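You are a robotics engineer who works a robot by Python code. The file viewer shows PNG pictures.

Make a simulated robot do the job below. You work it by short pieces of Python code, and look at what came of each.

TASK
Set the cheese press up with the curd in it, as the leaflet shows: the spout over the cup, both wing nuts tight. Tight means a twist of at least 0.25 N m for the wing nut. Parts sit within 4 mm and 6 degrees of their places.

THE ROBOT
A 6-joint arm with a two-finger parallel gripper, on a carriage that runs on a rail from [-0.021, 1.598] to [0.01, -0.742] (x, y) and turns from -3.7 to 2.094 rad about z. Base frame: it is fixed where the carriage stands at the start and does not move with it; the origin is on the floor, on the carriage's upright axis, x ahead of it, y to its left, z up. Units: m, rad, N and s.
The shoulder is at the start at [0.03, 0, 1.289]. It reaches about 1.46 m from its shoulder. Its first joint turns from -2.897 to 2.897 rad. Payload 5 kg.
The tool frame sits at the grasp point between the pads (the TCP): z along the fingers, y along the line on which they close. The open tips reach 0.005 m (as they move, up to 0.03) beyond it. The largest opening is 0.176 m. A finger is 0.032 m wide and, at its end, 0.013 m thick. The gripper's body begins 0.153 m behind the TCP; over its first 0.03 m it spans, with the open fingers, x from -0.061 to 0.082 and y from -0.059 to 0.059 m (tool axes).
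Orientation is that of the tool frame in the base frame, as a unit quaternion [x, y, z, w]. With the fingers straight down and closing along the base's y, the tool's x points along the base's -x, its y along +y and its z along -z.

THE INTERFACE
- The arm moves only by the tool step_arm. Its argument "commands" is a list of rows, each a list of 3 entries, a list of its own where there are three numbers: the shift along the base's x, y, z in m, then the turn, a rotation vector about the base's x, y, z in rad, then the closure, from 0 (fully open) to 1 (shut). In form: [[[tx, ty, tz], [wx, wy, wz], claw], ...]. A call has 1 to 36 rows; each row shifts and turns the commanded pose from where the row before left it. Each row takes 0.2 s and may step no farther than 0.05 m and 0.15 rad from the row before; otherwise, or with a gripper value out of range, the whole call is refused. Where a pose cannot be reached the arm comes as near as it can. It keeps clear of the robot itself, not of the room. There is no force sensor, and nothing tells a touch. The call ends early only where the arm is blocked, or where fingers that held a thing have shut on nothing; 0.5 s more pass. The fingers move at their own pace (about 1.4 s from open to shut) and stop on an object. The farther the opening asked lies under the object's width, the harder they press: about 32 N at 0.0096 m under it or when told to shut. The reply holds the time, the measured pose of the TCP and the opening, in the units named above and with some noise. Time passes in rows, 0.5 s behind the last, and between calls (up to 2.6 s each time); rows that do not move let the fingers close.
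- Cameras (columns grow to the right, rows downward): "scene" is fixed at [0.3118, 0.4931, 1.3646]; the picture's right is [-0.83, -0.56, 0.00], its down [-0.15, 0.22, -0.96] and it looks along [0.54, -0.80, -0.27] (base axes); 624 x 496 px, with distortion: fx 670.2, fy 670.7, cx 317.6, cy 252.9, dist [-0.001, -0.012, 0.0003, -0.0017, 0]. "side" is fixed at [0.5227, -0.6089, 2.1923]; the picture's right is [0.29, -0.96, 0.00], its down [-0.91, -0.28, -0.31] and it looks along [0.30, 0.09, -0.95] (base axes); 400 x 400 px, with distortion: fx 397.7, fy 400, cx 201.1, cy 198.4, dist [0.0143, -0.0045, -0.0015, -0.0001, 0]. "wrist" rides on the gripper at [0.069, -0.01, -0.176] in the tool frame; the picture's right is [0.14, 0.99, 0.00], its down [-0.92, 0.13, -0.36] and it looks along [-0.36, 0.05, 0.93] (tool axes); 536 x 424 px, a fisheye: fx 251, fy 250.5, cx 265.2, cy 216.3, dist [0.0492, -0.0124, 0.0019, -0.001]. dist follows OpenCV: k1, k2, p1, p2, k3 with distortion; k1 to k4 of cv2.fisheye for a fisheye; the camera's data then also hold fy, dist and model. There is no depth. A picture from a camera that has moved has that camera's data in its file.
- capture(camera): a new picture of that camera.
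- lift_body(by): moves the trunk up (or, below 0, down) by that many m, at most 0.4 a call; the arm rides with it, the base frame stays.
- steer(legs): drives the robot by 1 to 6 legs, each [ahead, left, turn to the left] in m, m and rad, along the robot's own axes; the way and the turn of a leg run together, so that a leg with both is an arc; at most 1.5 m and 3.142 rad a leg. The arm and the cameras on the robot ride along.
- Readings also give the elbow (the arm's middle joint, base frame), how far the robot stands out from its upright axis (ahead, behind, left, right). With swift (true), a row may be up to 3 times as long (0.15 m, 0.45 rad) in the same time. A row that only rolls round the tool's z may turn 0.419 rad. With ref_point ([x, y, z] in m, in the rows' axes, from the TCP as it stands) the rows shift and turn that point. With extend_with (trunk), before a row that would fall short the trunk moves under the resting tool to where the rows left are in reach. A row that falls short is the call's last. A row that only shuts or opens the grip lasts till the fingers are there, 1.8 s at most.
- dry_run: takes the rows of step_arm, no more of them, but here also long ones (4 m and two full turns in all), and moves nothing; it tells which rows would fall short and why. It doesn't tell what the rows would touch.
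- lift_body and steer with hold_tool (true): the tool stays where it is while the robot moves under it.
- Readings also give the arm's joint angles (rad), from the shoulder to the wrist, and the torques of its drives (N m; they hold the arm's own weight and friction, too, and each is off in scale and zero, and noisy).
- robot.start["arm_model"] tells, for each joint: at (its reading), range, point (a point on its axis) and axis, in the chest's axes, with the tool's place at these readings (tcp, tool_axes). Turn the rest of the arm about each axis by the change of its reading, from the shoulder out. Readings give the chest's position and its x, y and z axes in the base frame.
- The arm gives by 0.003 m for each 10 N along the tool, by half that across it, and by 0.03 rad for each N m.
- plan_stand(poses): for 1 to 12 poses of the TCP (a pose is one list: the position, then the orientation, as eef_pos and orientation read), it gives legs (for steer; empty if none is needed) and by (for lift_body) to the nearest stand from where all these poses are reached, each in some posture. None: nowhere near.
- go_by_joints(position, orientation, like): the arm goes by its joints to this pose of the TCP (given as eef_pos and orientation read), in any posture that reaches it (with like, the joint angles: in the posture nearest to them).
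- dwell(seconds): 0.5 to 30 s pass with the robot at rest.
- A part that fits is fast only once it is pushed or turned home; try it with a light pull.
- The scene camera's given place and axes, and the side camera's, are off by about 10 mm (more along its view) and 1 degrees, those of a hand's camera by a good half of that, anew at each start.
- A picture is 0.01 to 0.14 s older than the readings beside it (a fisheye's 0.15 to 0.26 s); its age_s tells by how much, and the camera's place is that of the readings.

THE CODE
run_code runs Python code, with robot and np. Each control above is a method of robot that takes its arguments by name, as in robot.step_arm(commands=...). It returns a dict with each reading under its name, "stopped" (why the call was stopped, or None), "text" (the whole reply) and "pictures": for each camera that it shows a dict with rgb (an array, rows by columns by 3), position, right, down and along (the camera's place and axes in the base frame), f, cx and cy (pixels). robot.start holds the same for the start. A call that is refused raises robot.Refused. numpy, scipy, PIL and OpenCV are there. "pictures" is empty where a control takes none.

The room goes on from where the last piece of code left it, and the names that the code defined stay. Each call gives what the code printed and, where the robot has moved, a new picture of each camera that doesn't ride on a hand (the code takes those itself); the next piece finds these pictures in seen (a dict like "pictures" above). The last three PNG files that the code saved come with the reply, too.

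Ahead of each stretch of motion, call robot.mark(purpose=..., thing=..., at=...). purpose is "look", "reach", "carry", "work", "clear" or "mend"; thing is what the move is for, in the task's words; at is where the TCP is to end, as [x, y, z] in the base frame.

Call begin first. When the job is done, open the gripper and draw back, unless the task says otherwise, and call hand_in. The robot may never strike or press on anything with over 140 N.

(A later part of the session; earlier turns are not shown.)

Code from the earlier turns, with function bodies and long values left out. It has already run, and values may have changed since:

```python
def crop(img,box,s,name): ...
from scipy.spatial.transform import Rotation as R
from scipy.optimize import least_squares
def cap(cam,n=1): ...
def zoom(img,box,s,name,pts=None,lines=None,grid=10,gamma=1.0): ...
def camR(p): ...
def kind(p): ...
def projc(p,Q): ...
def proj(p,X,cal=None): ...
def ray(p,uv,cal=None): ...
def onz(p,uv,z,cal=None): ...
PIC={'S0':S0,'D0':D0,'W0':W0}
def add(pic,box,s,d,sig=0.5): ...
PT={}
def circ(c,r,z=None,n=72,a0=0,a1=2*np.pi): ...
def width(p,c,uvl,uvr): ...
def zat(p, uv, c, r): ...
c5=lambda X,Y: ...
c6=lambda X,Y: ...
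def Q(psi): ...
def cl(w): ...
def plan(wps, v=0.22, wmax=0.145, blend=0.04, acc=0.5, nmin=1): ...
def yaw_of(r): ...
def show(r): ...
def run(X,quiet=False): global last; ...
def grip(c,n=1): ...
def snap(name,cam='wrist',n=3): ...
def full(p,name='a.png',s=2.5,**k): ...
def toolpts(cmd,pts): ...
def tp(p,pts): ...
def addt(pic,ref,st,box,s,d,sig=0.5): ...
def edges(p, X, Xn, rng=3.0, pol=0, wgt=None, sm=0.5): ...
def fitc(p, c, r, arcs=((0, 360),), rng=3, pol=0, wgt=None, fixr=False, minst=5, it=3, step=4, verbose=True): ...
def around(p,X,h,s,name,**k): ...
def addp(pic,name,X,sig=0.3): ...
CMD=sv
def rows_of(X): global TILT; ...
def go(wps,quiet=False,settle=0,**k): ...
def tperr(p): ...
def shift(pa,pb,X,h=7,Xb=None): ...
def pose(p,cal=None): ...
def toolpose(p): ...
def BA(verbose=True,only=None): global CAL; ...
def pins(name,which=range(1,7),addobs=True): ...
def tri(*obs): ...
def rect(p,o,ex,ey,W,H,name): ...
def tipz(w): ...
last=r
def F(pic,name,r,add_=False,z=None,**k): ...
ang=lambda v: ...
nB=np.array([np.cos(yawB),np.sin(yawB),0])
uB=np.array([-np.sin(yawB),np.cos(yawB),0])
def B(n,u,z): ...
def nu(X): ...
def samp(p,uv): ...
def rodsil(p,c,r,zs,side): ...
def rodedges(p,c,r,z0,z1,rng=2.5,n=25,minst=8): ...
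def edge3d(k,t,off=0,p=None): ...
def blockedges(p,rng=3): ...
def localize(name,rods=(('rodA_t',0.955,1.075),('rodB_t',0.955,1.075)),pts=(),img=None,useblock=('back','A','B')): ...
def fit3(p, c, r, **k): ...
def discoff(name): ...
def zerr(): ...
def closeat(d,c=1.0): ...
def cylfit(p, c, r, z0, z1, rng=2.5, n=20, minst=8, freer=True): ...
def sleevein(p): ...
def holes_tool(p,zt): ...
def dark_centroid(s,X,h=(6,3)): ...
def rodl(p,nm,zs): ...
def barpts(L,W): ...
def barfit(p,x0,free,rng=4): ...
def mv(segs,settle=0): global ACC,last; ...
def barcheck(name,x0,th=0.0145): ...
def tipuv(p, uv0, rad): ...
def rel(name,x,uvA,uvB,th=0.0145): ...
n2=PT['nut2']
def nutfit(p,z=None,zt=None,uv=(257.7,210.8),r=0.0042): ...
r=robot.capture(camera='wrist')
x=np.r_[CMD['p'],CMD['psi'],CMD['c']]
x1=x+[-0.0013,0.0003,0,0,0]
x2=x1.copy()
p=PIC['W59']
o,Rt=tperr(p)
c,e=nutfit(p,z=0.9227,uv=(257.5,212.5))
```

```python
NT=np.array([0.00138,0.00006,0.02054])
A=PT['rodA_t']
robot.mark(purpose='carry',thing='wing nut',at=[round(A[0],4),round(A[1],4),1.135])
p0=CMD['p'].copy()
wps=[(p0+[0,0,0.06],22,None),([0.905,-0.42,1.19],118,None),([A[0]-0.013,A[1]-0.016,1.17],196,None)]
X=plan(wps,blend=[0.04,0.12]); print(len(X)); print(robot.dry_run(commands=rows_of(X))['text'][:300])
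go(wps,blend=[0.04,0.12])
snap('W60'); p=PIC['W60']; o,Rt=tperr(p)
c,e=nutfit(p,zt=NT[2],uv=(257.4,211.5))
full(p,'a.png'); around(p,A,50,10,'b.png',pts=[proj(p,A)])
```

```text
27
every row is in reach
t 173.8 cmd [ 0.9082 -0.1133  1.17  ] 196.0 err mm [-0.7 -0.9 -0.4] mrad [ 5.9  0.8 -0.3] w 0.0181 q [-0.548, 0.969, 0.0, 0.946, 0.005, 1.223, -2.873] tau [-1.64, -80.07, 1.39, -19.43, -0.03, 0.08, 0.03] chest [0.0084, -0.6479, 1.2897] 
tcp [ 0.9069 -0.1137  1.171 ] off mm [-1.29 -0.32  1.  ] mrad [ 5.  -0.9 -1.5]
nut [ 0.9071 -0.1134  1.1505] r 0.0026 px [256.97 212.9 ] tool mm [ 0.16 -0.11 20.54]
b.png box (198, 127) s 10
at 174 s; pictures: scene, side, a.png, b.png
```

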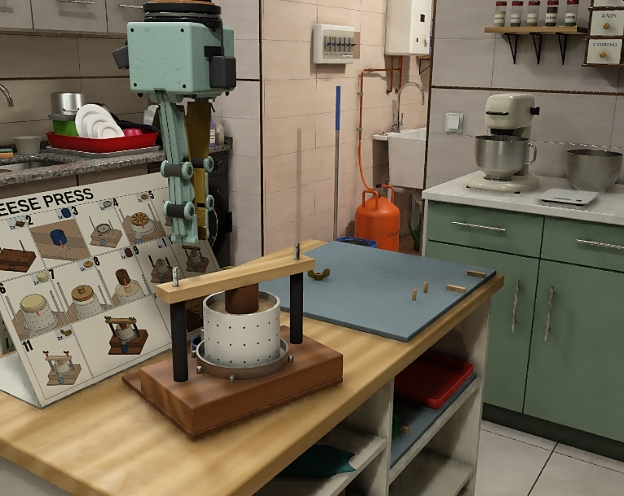

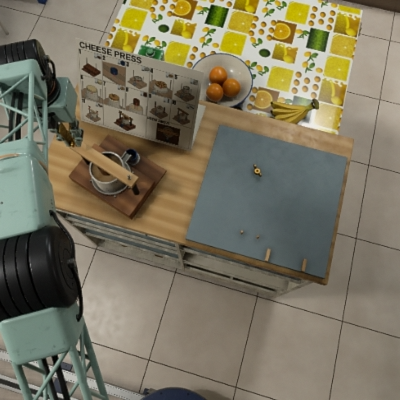

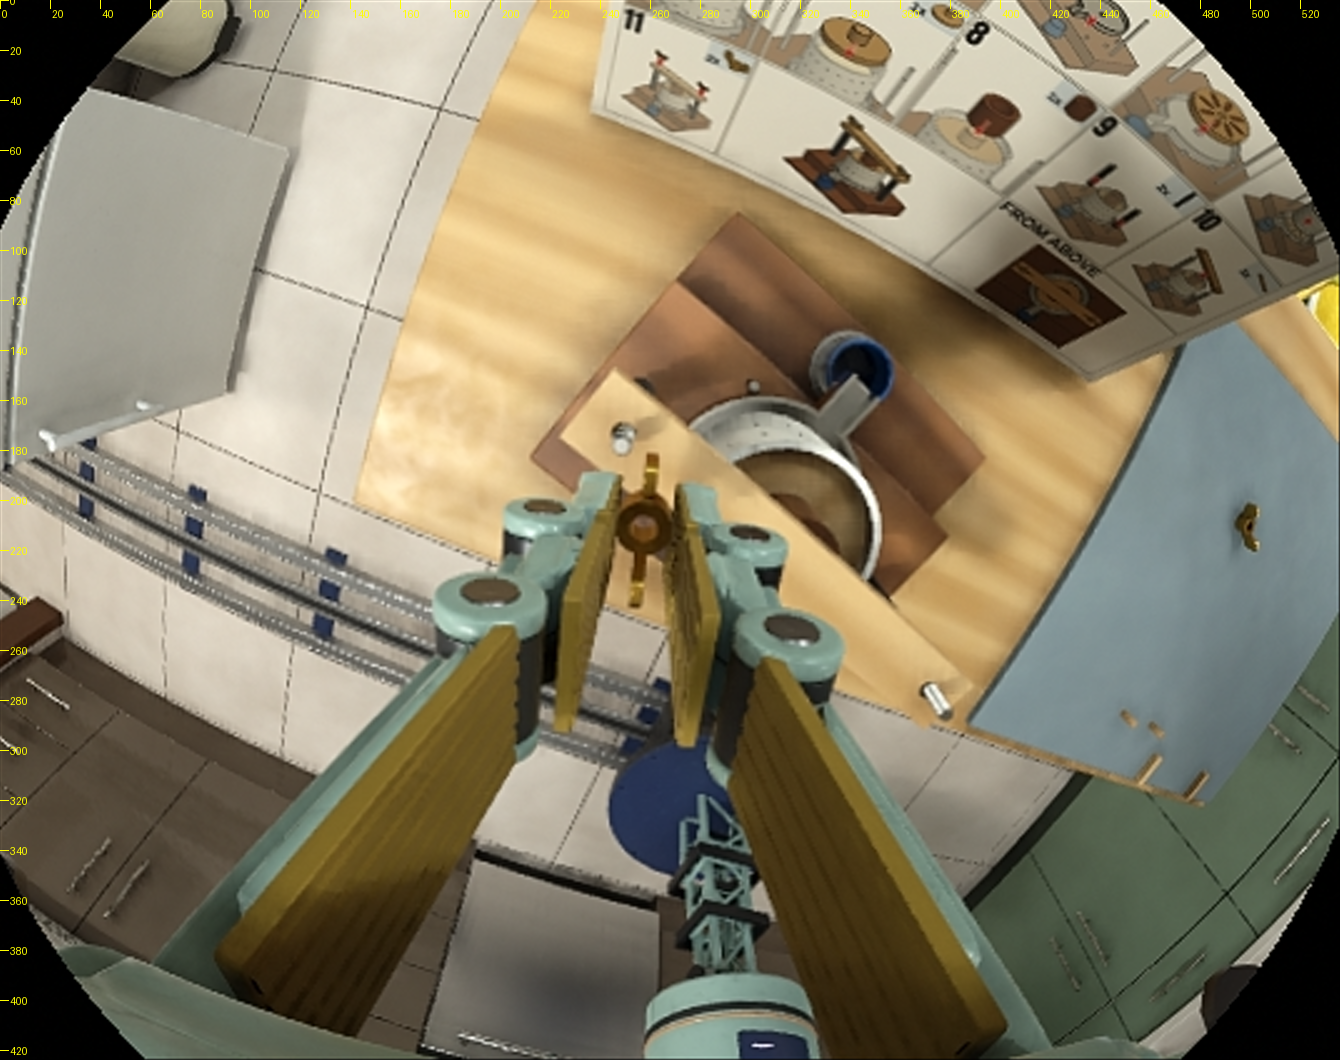

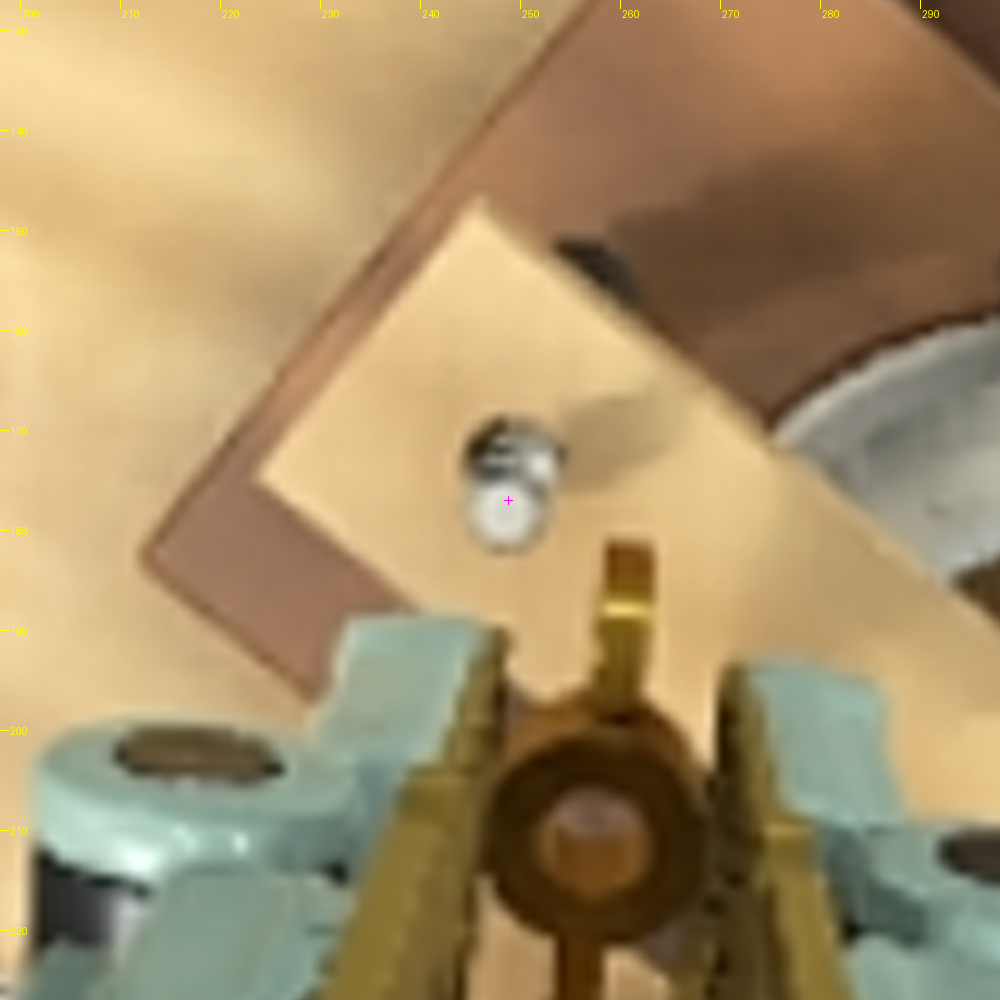

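```python
p=PIC['W60']; o,Rt=localize('W60',rods=())
def nutfit(p,z=None,zt=None,uv=(257.4,211.5),r=0.0042,pol=1):
    o,Rt=toolpose(p)
    if z is None: z=o[2]-zt
    c=onz(p,uv,z); c,r,e=fitc(p,c,r,pol=pol,step=10,verbose=False,rng=2,minst=3)
    print('nut',c.round(4),'r',r.round(4),'px',proj(p,c).round(2),'tool mm',((c-o)@Rt*1000).round(2)); return c,e
c,e=nutfit(p,zt=NT[2],pol=-1)
uv=tipuv(p,(248.6,178.3),4.5); print(uv)
t=onz(p,uv,1.105); t2,r2,e2=fitc(p,t,0.0032,pol=-1,wgt=np.array([0,0,1.]),step=12,rng=1.5); print(t,t2,((t2-A)*1000).round(2))
ZB=1.0825
def barP(x,end):
    # x: dn,du,dyaw,L,W ; bar edges near one end, about that rod
    Rr=PT['rodA_t'] if end>0 else PT['rodB_t']; u=R.from_rotvec([0,0,x[2]]).apply(uB)*end; n=R.from_rotvec([0,0,x[2]]).apply(nB)
    c=np.r_[Rr[:2],ZB]+nB*x[0]+uB*x[1]; P=[];D=[]
    for s in (-1,1):
        for a in np.linspace(-0.045,0.017,32): P.append(c+u*a+n*s*x[4]); D.append(u)
    for b in np.linspace(-0.015,0.015,20): P.append(c+u*x[3]+n*b); D.append(n)
    return np.array(P),np.array(D)*1e-4
def free_px(uv): return (uv[:,1]<186)&~((uv[:,1]>177)&(abs(uv[:,0]-261)<7))
def barw(p,end,x0,free,vis=free_px):
    x=np.array(x0,float)
    for it in range(3):
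        P,D=barP(x,end); e,n,st=edges(p,P,P+D,3 if it==0 else 1.5,0,None); m=(st>5)&vis(e)
        def f(y):
            z=x.copy(); z[free]=y; return np.r_[((proj(p,barP(z,end)[0])-e)*n).sum(1)[m],(z[2]-x0[2])/0.01]
        x[free]=least_squares(f,x[free],loss='cauchy',f_scale=.3,x_scale=1e-3).x
    print('barw',(x*1000).round(2),m.sum(),np.median(abs(f(x[free]))).round(2)); return x,e[m]
xb,eb=barw(p,1,[0,0,0,0.02,0.018],[0,1,2,4])
BARA=xb.copy(); BARA[0]-=(t2-A)@nB; BARA[1]-=(t2-A)@uB; print('bar rel rod',(BARA*1000).round(2))
around(p,A,50,10,'b.png',pts=np.r_[eb,e,e2])
nb=o+Rt@(NT+[0,0,0.013]); print('nut bottom',nb,'to rod',(t2-nb)*1000)
```

```text
loc W60 [ 0.57 -1.18 -0.28 -0.74 -0.4   0.22] sd [0.47 0.4  0.51 0.87 0.91 0.97] n 53 med 0.16
tcp [ 0.9076 -0.115   1.1707] off mm [-0.65 -1.64  0.72] mrad [ 4.2 -1.3 -1.3]
nut [ 0.909  -0.1145  1.1502] r 0.0044 px [257.35 211.4 ] tool mm [ 1.44  0.02 20.54]
[248.34245087 178.10596183]
circle [ 0.9208 -0.0989  0.0045] z 1.105 n 15 / 30 med px 0.1
[ 0.92083094 -0.09865815  1.105     ] [ 0.92081069 -0.09889048  1.105     ] [-0.43 -1.54  0.09]
barw [ 0.5  -0.9  -1.03 20.   18.73] 54 0.1
bar rel rod [ 0.48  0.7  -1.03 20.   18.73]
b.png box (197, 127) s 10
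nut bottom [ 0.90897436 -0.11452463  1.13718591] to rod [ 11.83633108  15.63415383 -32.18591497]
at 174 s; pictures: b.png
```

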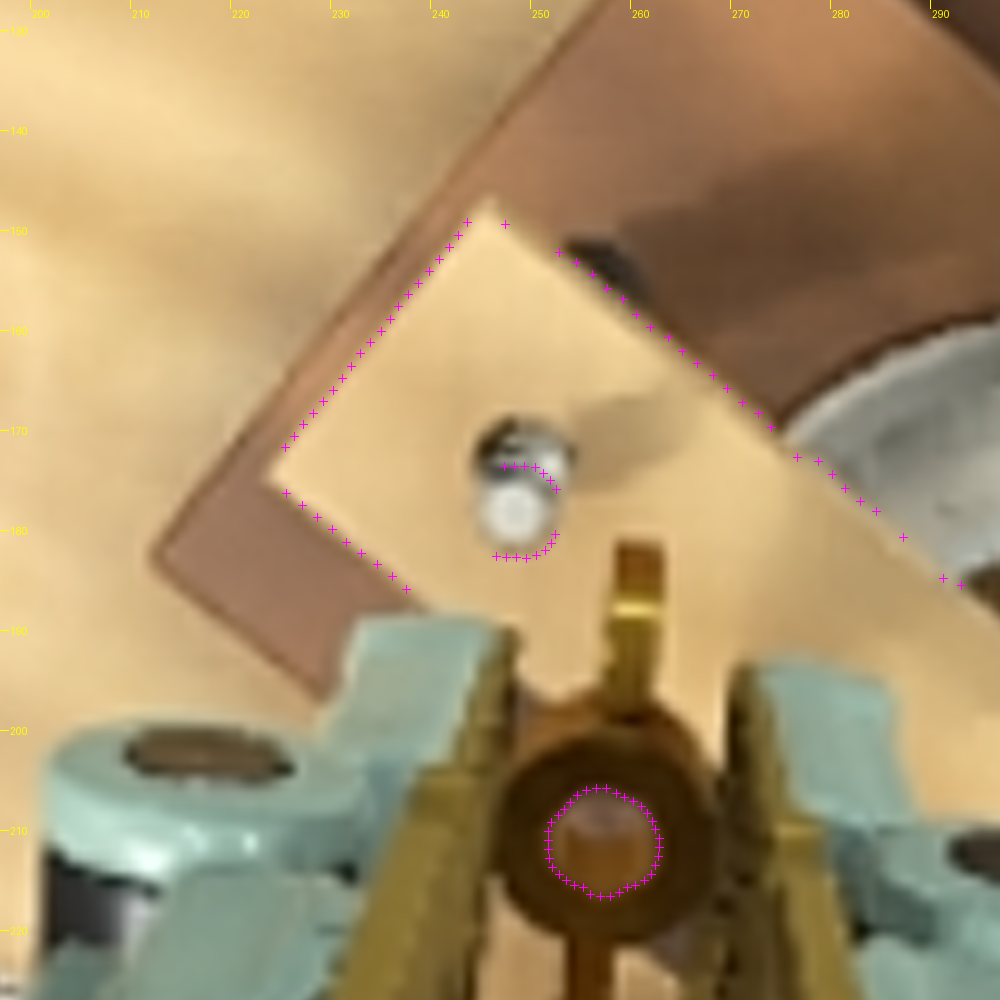

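```python
BARA=xb.copy(); BARA[0]-=(t-A)@nB; BARA[1]-=(t-A)@uB
d=t-nb
p0=CMD['p'].copy(); tg=p0+d+[0,0,0.0025]
go([(tg+[0,0,0.012],None,None),(tg,None,None)],v=0.06,blend=0.01,settle=1)
def nutcheck(name,end,BAR,pol=0):
    snap(name); p=PIC[name]; o,Rt=localize(name,rods=())
    Rr=PT['rodA_t'] if end>0 else PT['rodB_t']
    c,e=nutfit(p,zt=NT[2],pol=pol,uv=proj(p,o+Rt@NT))
    x,eb=barw(p,end,BAR,[0,1,2]); rod=Rr+nB*(x[0]-BAR[0])+uB*(x[1]-BAR[1])
    nb=o+Rt@(NT+[0,0,0.013]); print('rod',rod.round(4),'rod - nut bottom mm',((rod-nb)*1000).round(2),' rod - axis',((rod-o-Rt@[0,0,0.027])*1000).round(2))
    zoom(p['rgb'],(207,150,307,250),10,'a.png',pts=np.r_[eb,e])
    snap('S'+name[1:],'scene'); s=PIC['S'+name[1:]]; around(s,Rr,(30,25),16,'b.png')
    print('base shift px',[shift(PIC['S49'],s,np.r_[PT[k][:2],0.95],9) for k in ('rodA_t','rodB_t')])
    return rod-nb
dd=nutcheck('W61',1,BARA)
```

```text
t 175.2 cmd [ 0.9201 -0.0975  1.1403] 196.0 err mm [ 0.6  1.1 -1.1] mrad [ 4.   0.6 -0.3] w 0.0181 q [-0.555, 1.028, 0.0, 0.878, 0.003, 1.232, -2.866] tau [-0.94, -82.71, 1.37, -18.74, 0.08, -0.03, -0.04] chest [0.0085, -0.6479, 1.2897] 
numpy/_core/fromnumeric.py:3860: RuntimeWarning: Mean of empty slice.
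  return _methods._mean(a, axis=axis, dtype=dtype,
numpy/_core/_methods.py:144: RuntimeWarning: invalid value encountered in scalar divide
  ret = ret.dtype.type(ret / rcount)
loc W61 [0. 0. 0. 0. 0. 0.] sd [0.8 0.8 0.8 1.  1.  1. ] n 6 med nan
tcp [ 0.9208 -0.0977  1.1411] off mm [ 0.68 -0.22  0.82] mrad [ 5.3 -0.2  0.2]
nut [ 0.9222 -0.097   1.1206] r 0.0042 px [257.14 211.3 ] tool mm [ 1.51 -0.15 20.54]
barw [ 1.63  0.58 -0.95 20.   18.73] 20 0.18
rod [ 0.9223 -0.0975  1.1049] rod - nut bottom mm [ 0.2  -0.34 -2.69]  rod - axis [ 1.55  0.02 -9.23]
b.png box (144, 243) s 16
base shift px [(array([-0.01,  0.01], dtype=float32), 1.0), (array([-0.02, -0.03], dtype=float32), 0.999)]
at 175 s; pictures: scene, side, a.png, b.png
```

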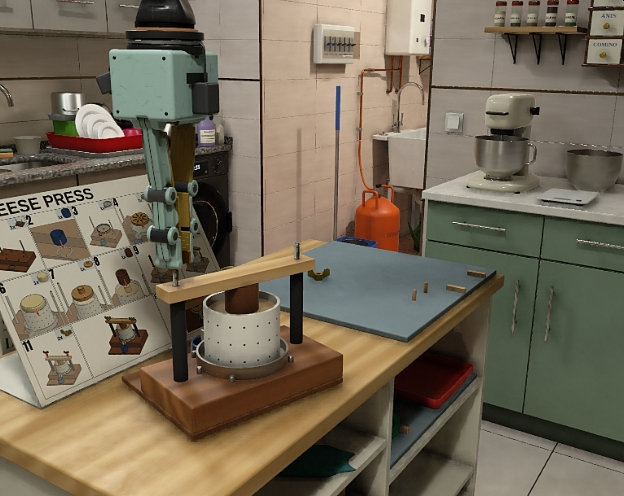

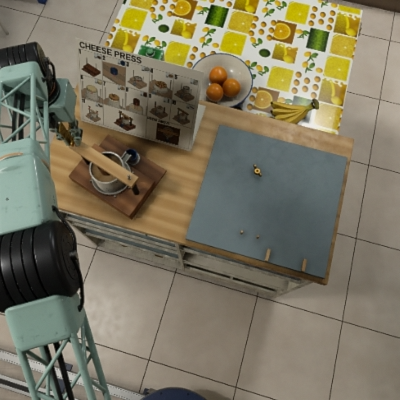

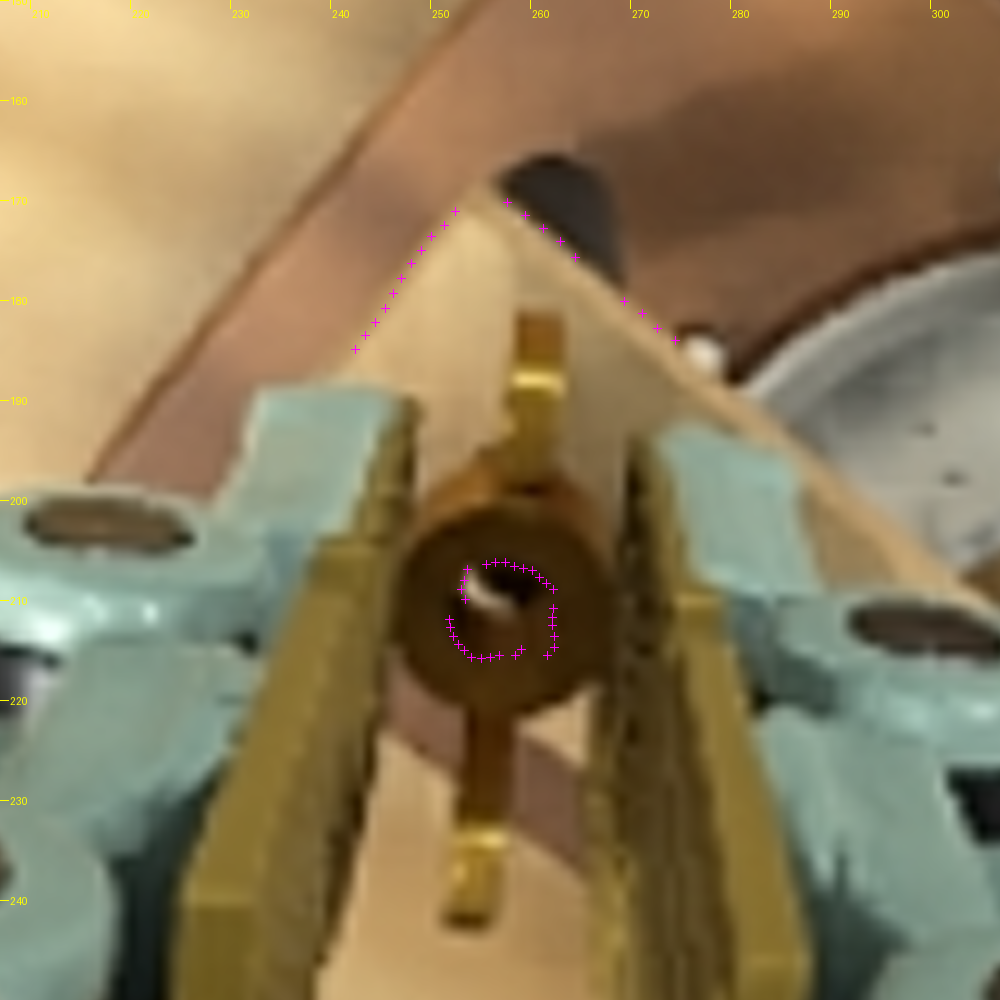

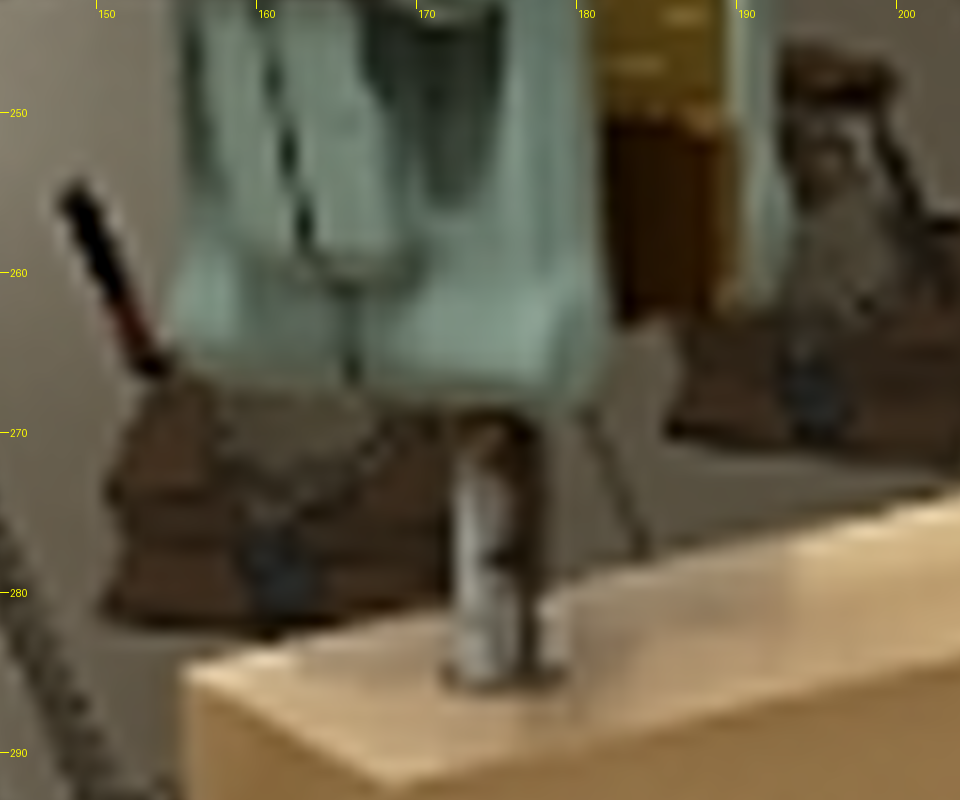

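```python
go([(CMD['p']+[0.0001,-0.0003,-0.0062],None,None)],v=0.015)
dd=nutcheck('W62',1,BARA)
```

```text
t 176.2 cmd [ 0.9202 -0.0978  1.1341] 196.0 err mm [-0.7 -1.1 -1.7] mrad [ 4.   0.6 -0.3] w 0.0181 q [-0.553, 1.03, 0.0, 0.888, 0.003, 1.22, -2.868] tau [-1.11, -82.66, 1.5, -20.05, -0.06, -0.14, 0.0] chest [0.0084, -0.6479, 1.2897] 
loc W62 [0. 0. 0. 0. 0. 0.] sd [0.8 0.8 0.8 1.  1.  1. ] n 6 med nan
tcp [ 0.9193 -0.0982  1.1343] off mm [-0.87 -0.47  0.17] mrad [ 5.5  0.6 -0.4]
nut [ 0.9207 -0.0977  1.1137] r 0.0042 px [257.33 211.38] tool mm [ 1.46  0.01 20.54]
barw [ 0.41  1.08 -1.55 20.   18.73] 20 0.11
rod [ 0.9213 -0.0967  1.1049] rod - nut bottom mm [0.65 1.01 4.17]  rod - axis [ 1.99  1.37 -2.37]
b.png box (144, 243) s 16
base shift px [(array([-0.02,  0.02], dtype=float32), 1.0), (array([-0.02, -0.04], dtype=float32), 0.999)]
at 176 s; pictures: scene, side, a.png, b.png
```

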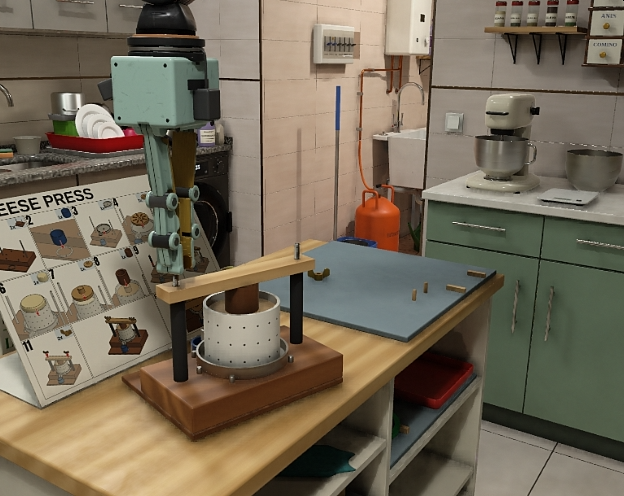

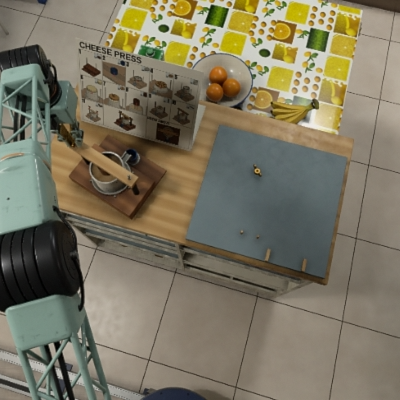

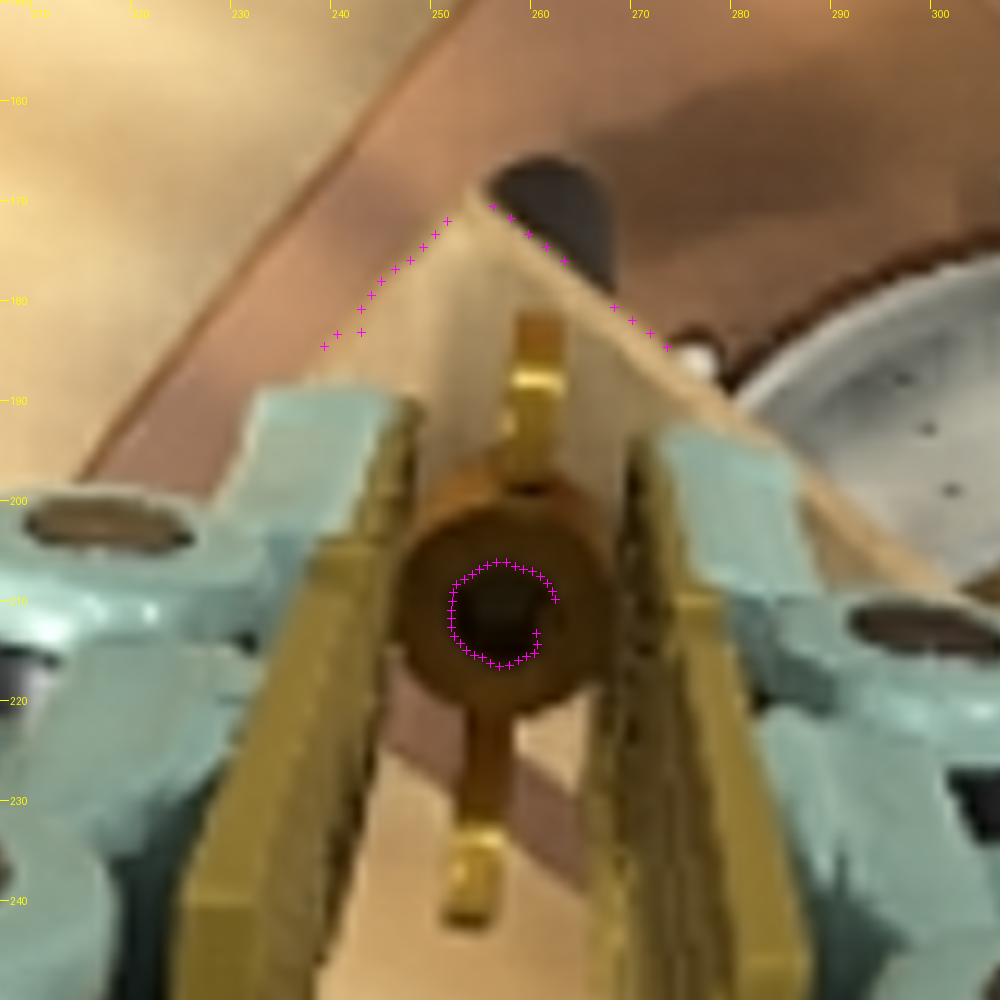

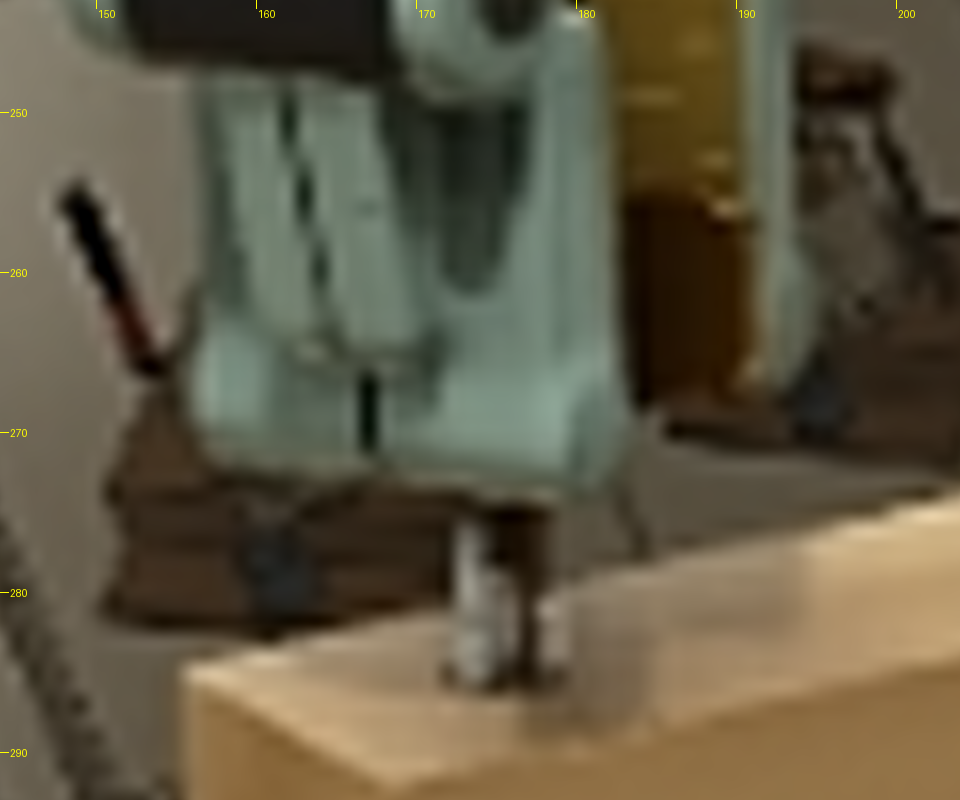

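```python
go([(CMD['p']+[0.0003,0.0006,-0.0045],None,None)],v=0.015)
dd=nutcheck('W63',1,BARA)
```

```text
t 176.9 cmd [ 0.9205 -0.0972  1.1296] 196.0 err mm [-1.4 -0.9 -1.2] mrad [ 3.7  2.5 -0.3] w 0.0181 q [-0.555, 1.033, 0.0, 0.892, 0.003, 1.215, -2.866] tau [-1.89, -83.39, 1.51, -18.72, 0.01, -0.16, 0.08] chest [0.0084, -0.6479, 1.2896] 
loc W63 [0. 0. 0. 0. 0. 0.] sd [0.8 0.8 0.8 1.  1.  1. ] n 6 med nan
tcp [ 0.9191 -0.0981  1.1302] off mm [-1.44 -0.96  0.6 ] mrad [ 3.8  0.4 -0.2]
nut [ 0.9205 -0.0978  1.1097] r 0.0044 px [257.54 211.36] tool mm [ 1.5   0.17 20.54]
barw [ 0.65  0.02 -1.05 20.   18.73] 18 0.16
rod [ 0.9212 -0.0978  1.1049] rod - nut bottom mm [ 0.84 -0.12  8.23]  rod - axis [2.19 0.23 1.69]
b.png box (144, 243) s 16
base shift px [(array([-0.01,  0.02], dtype=float32), 1.0), (array([-0.03, -0.04], dtype=float32), 0.999)]
at 177 s; pictures: scene, side, a.png, b.png
```

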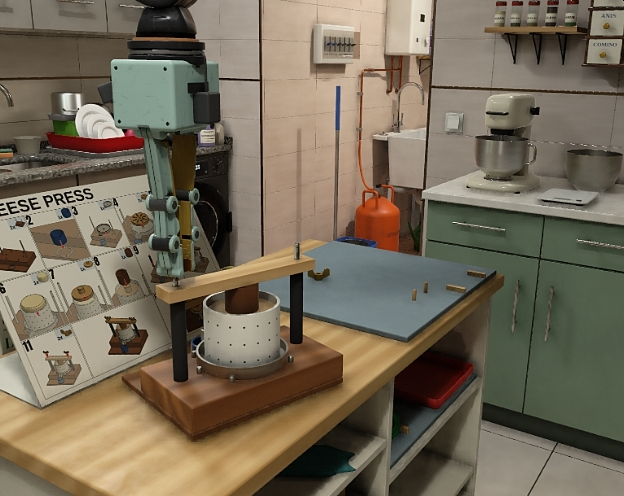

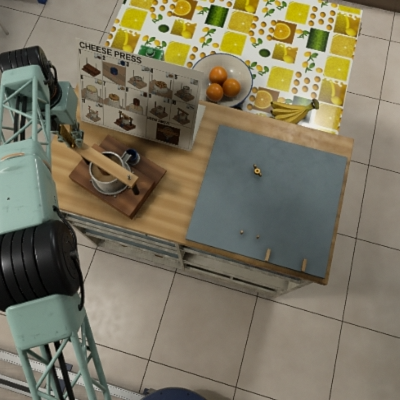

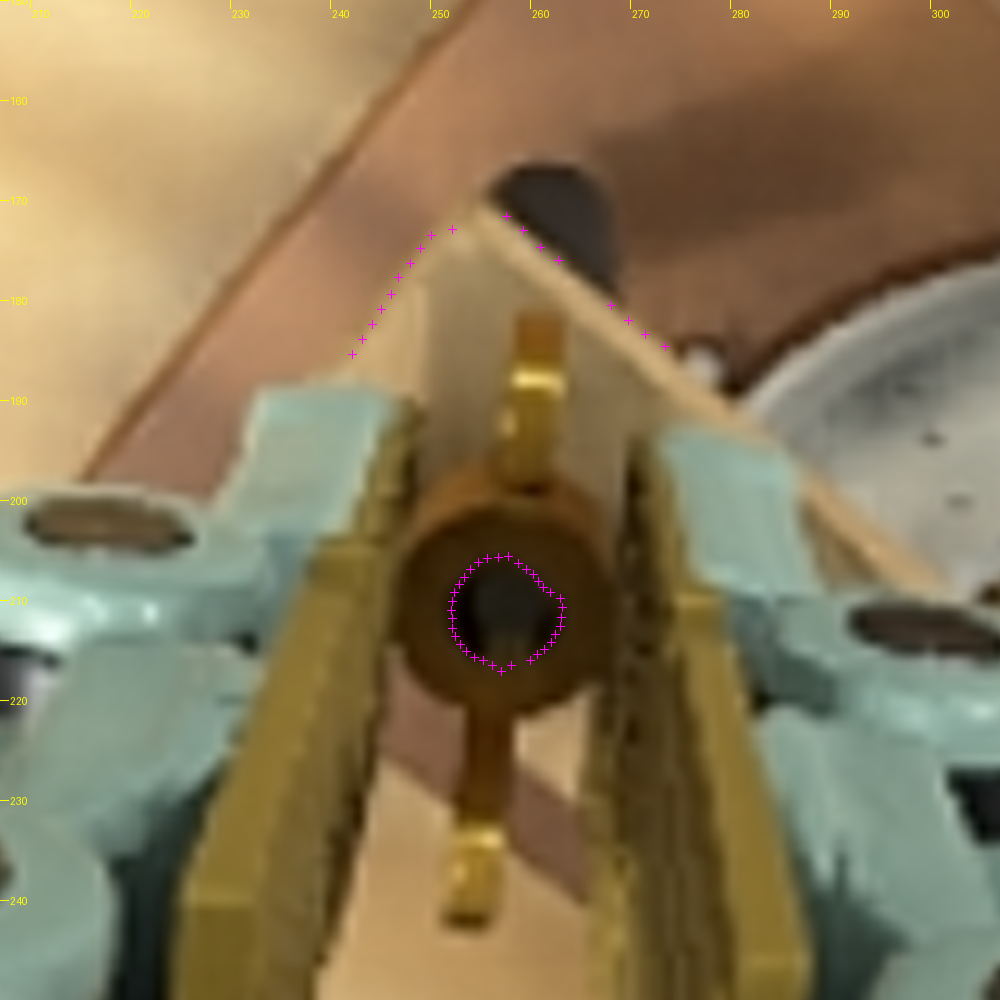

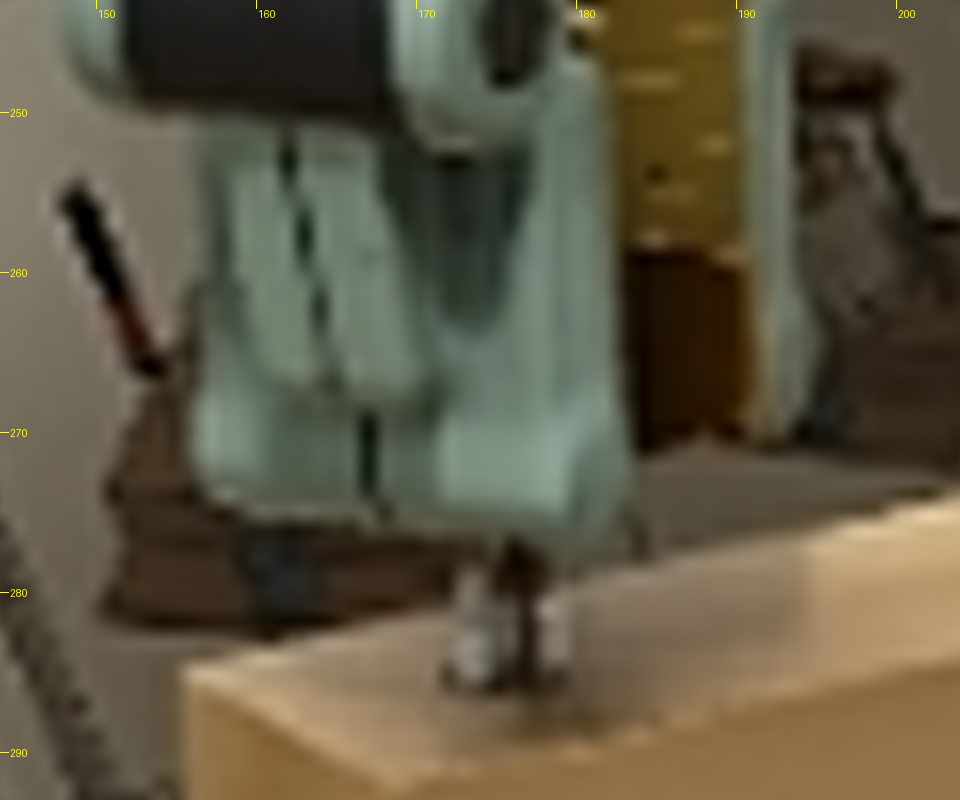

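```python
go([(CMD['p']+[0.0005,0.0,-0.0065],None,None)],v=0.015)
dd=nutcheck('W64',1,BARA)
```

```text
t 178.0 cmd [ 0.921  -0.0972  1.1231] 196.0 err mm [-0.8 -0.6  0.2] mrad [ 4.   0.6 -0.3] w 0.0181 q [-0.555, 1.037, 0.0, 0.897, 0.003, 1.206, -2.866] tau [-1.56, -82.33, 1.88, -19.3, -0.04, -0.2, 0.03] chest [0.0084, -0.6479, 1.2897] 
loc W64 [0. 0. 0. 0. 0. 0.] sd [0.8 0.8 0.8 1.  1.  1. ] n 6 med nan
tcp [ 0.9194 -0.098   1.1254] off mm [-1.59 -0.82  2.27] mrad [4.  1.5 1.2]
nut [ 0.9207 -0.098   1.1048] r 0.0042 px [257.84 211.65] tool mm [ 1.29  0.44 20.54]
barw [ 0.48 -0.37 -1.46 20.   18.73] 11 0.1
rod [ 0.921  -0.0981  1.1049] rod - nut bottom mm [ 0.26 -0.6  13.07]  rod - axis [ 1.59 -0.25  6.53]
b.png box (144, 243) s 16
base shift px [(array([-0.01,  0.01], dtype=float32), 1.0), (array([-0.02, -0.03], dtype=float32), 0.999)]
at 178 s; pictures: scene, side, a.png, b.png
```

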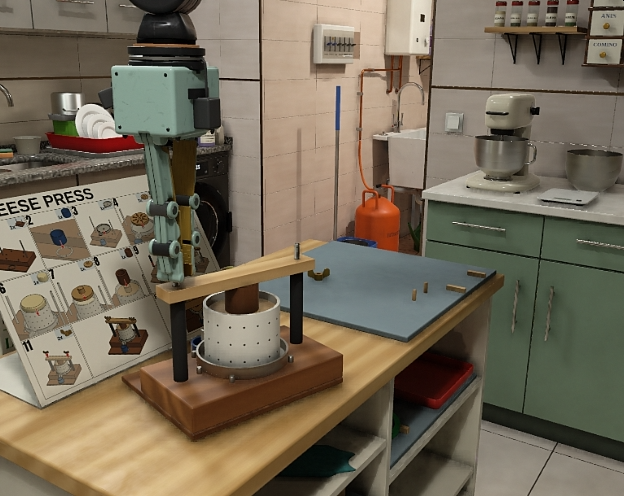

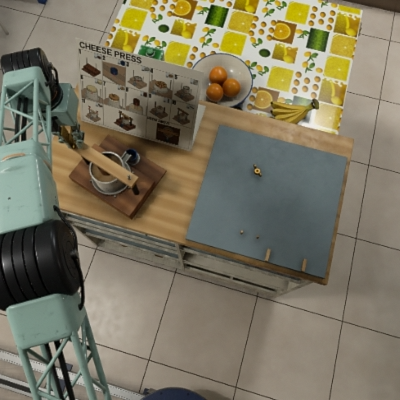

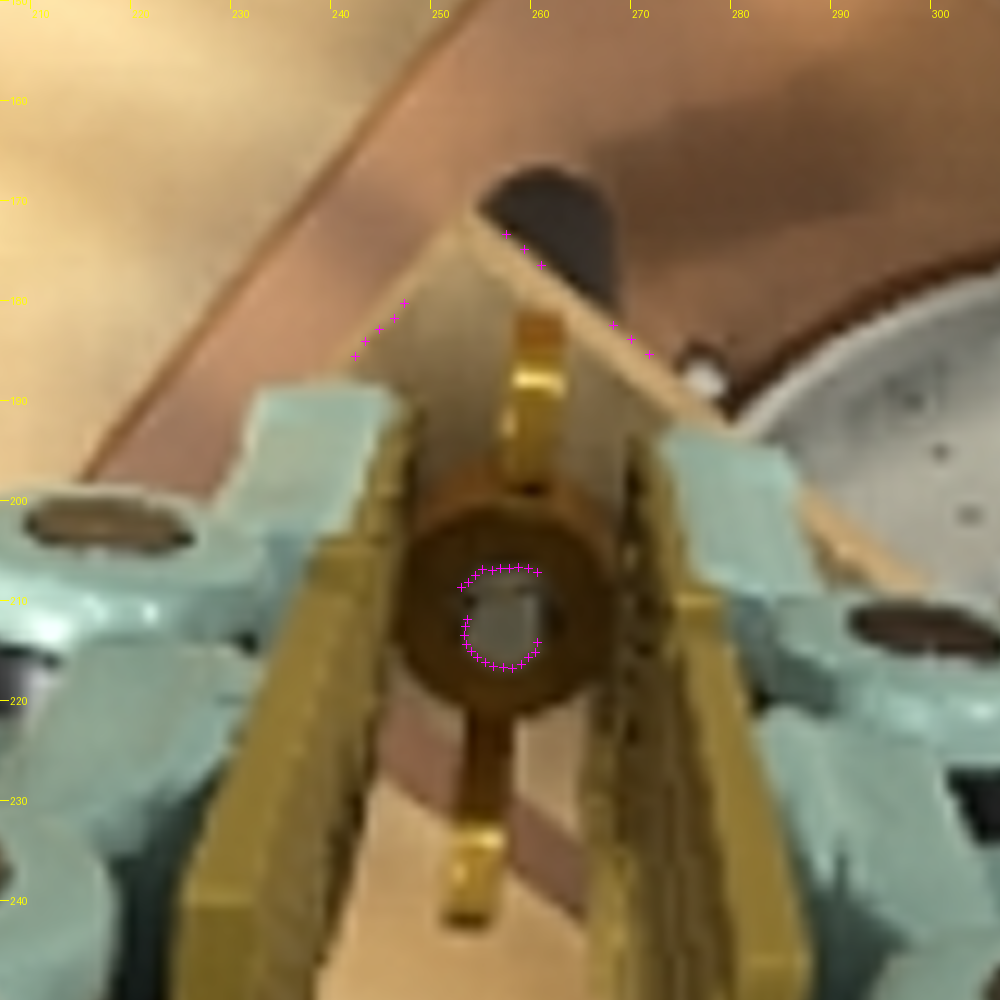

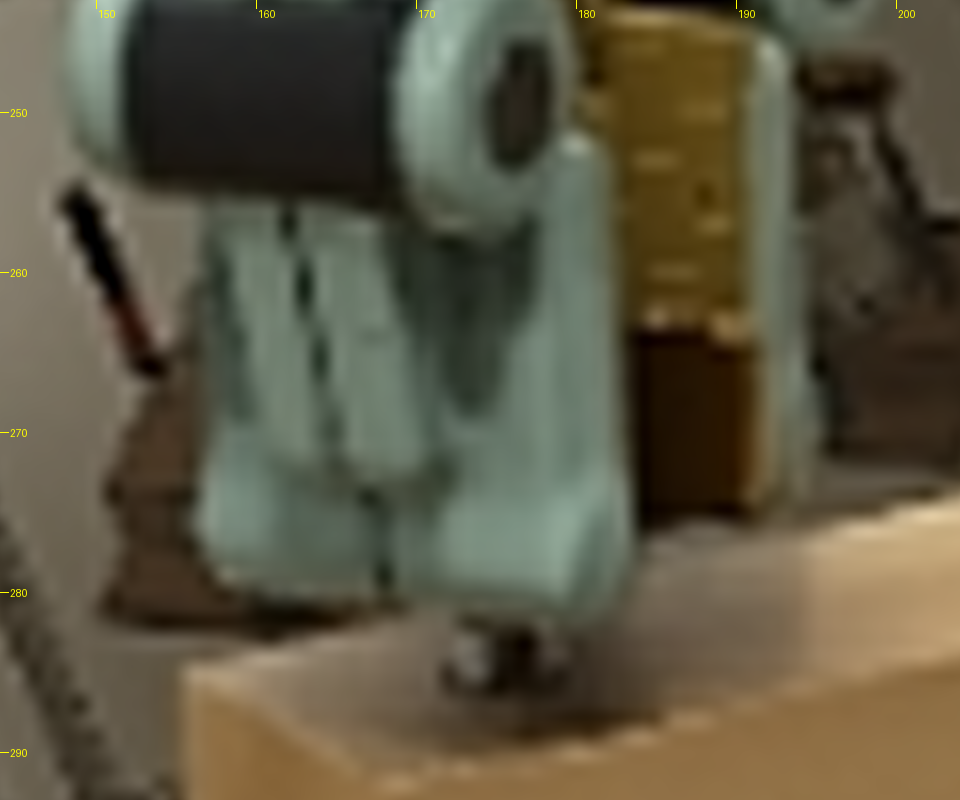

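```python
def handshift(a,b):
    pa,pb=PIC['S%d'%a],PIC['S%d'%b]; ca,cb=PIC['W%d'%a]['cmd']['p'],PIC['W%d'%b]['cmd']['p']
    off=np.array([-0.004,0.014,0.012]); r=shift(pa,pb,ca+off,9,Xb=cb+off)
    print(a,b,'cmd d',((cb-ca)*1000).round(2),'extra mm (right,down)',None if r is None else (r[0]*1.29).round(2))
for a in (61,62,63): handshift(a,a+1)
go([(CMD['p']+[0.0,0.0,-0.0025],None,None)],v=0.015)
dd=nutcheck('W65',1,BARA); handshift(64,65)
```

```text
61 62 cmd d [ 0.1 -0.3 -6.2] extra mm (right,down) [1.25 1.01]
62 63 cmd d [ 0.3  0.6 -4.5] extra mm (right,down) [ 0.5  -0.67]
63 64 cmd d [ 0.5  0.  -6.5] extra mm (right,down) [0.55 0.31]
t 178.6 cmd [ 0.921  -0.0972  1.1206] 196.0 err mm [-1.6 -1.1 -1.1] mrad [ 1.7  2.3 -0.3] w 0.0181 q [-0.555, 1.04, 0.0, 0.897, 0.003, 1.204, -2.866] tau [-2.15, -84.46, 1.13, -20.77, 0.19, -1.13, 0.0] chest [0.0084, -0.6479, 1.2896] 
loc W65 [0. 0. 0. 0. 0. 0.] sd [0.8 0.8 0.8 1.  1.  1. ] n 6 med nan
tcp [ 0.9198 -0.0982  1.1192] off mm [-1.21 -1.04 -1.45] mrad [3.9 2.7 1.2]
nut [ 0.9201 -0.0984  1.0986] r 0.0044 px [257.52 212.81] tool mm [ 0.29  0.32 20.54]
barw [ 1.63  0.07 -1.33 20.   18.73] 10 0.03
rod [ 0.9222 -0.098   1.1049] rod - nut bottom mm [ 1.15 -0.27 19.29]  rod - axis [ 2.48  0.08 12.75]
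b.png box (144, 243) s 16
base shift px [(array([-0.06, -0.02], dtype=float32), 0.998), (array([-0.09, -0.06], dtype=float32), 0.997)]
64 65 cmd d [ 0.   0.  -2.5] extra mm (right,down) [0.39 1.15]
at 179 s; pictures: scene, side, a.png, b.png
```

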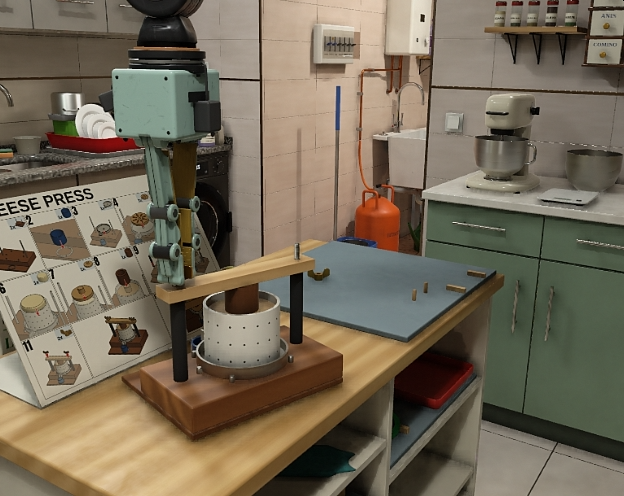

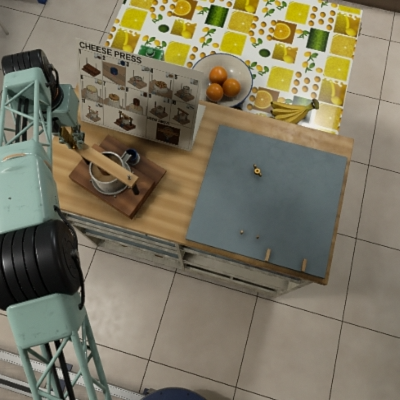

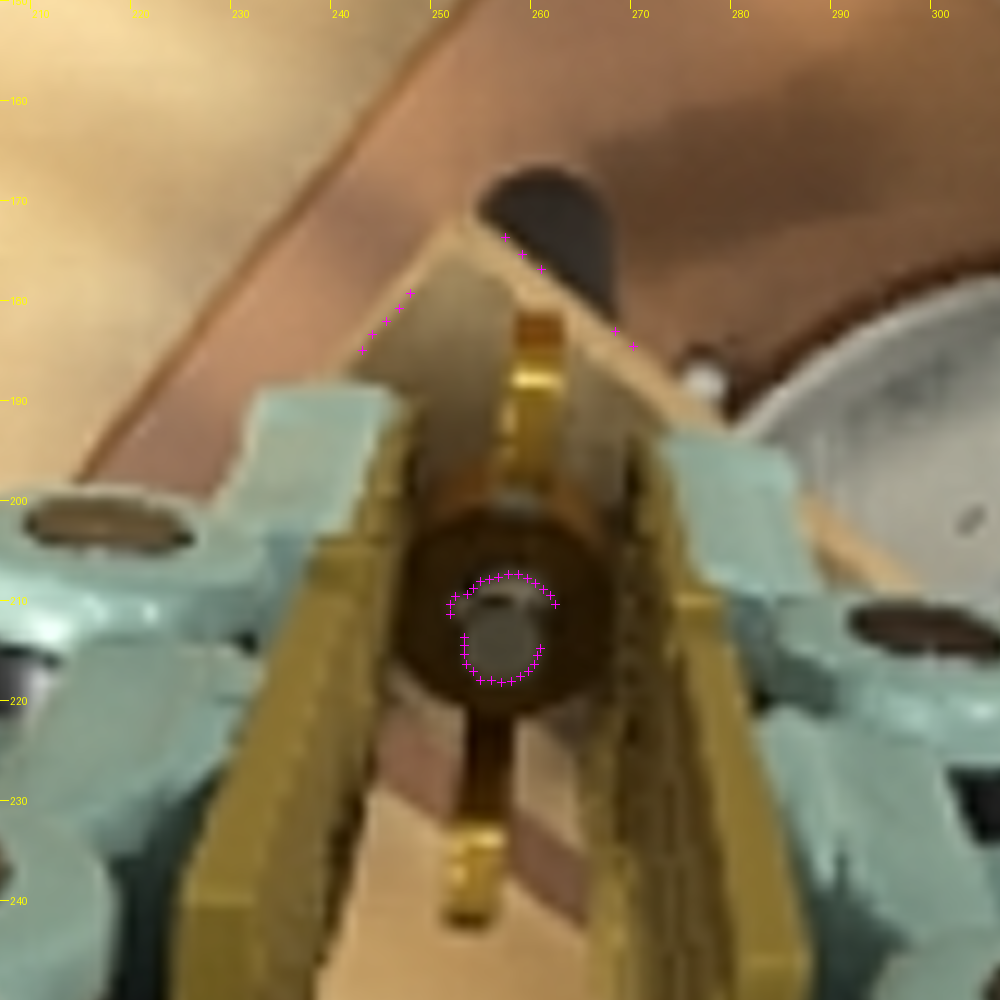

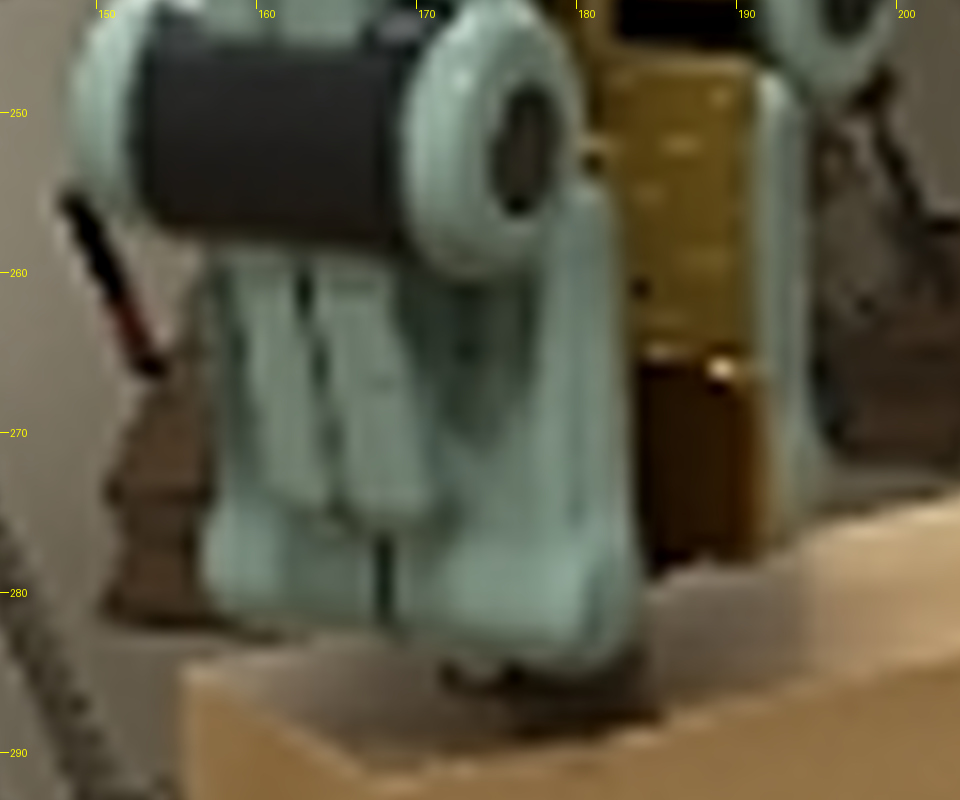

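```python
go([(CMD['p']+[0.0007,0.0002,-0.002],None,None)],v=0.015)
dd=nutcheck('W66',1,BARA); handshift(65,66)
```

```text
t 179.0 cmd [ 0.9217 -0.097   1.1186] 196.0 err mm [-2.2 -1.3  0.9] mrad [ 1.4  4.2 -0.3] w 0.0181 q [-0.553, 1.042, 0.0, 0.892, 0.003, 1.21, -2.866] tau [0.44, -82.46, 1.48, -21.11, -0.45, -2.9, -0.02] chest [0.0079, -0.6479, 1.2887] 
loc W66 [0. 0. 0. 0. 0. 0.] sd [0.8 0.8 0.8 1.  1.  1. ] n 6 med nan
tcp [ 0.9198 -0.0982  1.1192] off mm [-1.91 -1.19  0.57] mrad [3.7 4.4 1.4]
nut [ 0.921  -0.098   1.0986] r 0.0036 px [257.57 211.63] tool mm [ 1.28  0.23 20.54]
barw [ 1.58  0.13 -1.45 20.   18.73] 9 0.15
rod [ 0.9221 -0.098   1.1049] rod - nut bottom mm [ 1.17 -0.24 19.28]  rod - axis [ 2.48  0.11 12.73]
b.png box (144, 243) s 16
base shift px [(array([-0.06, -0.02], dtype=float32), 0.998), (array([-0.08, -0.04], dtype=float32), 0.996)]
65 66 cmd d [ 0.7  0.2 -2. ] extra mm (right,down) [ 0.34 -1.92]
at 179 s; pictures: scene, side, a.png, b.png
```

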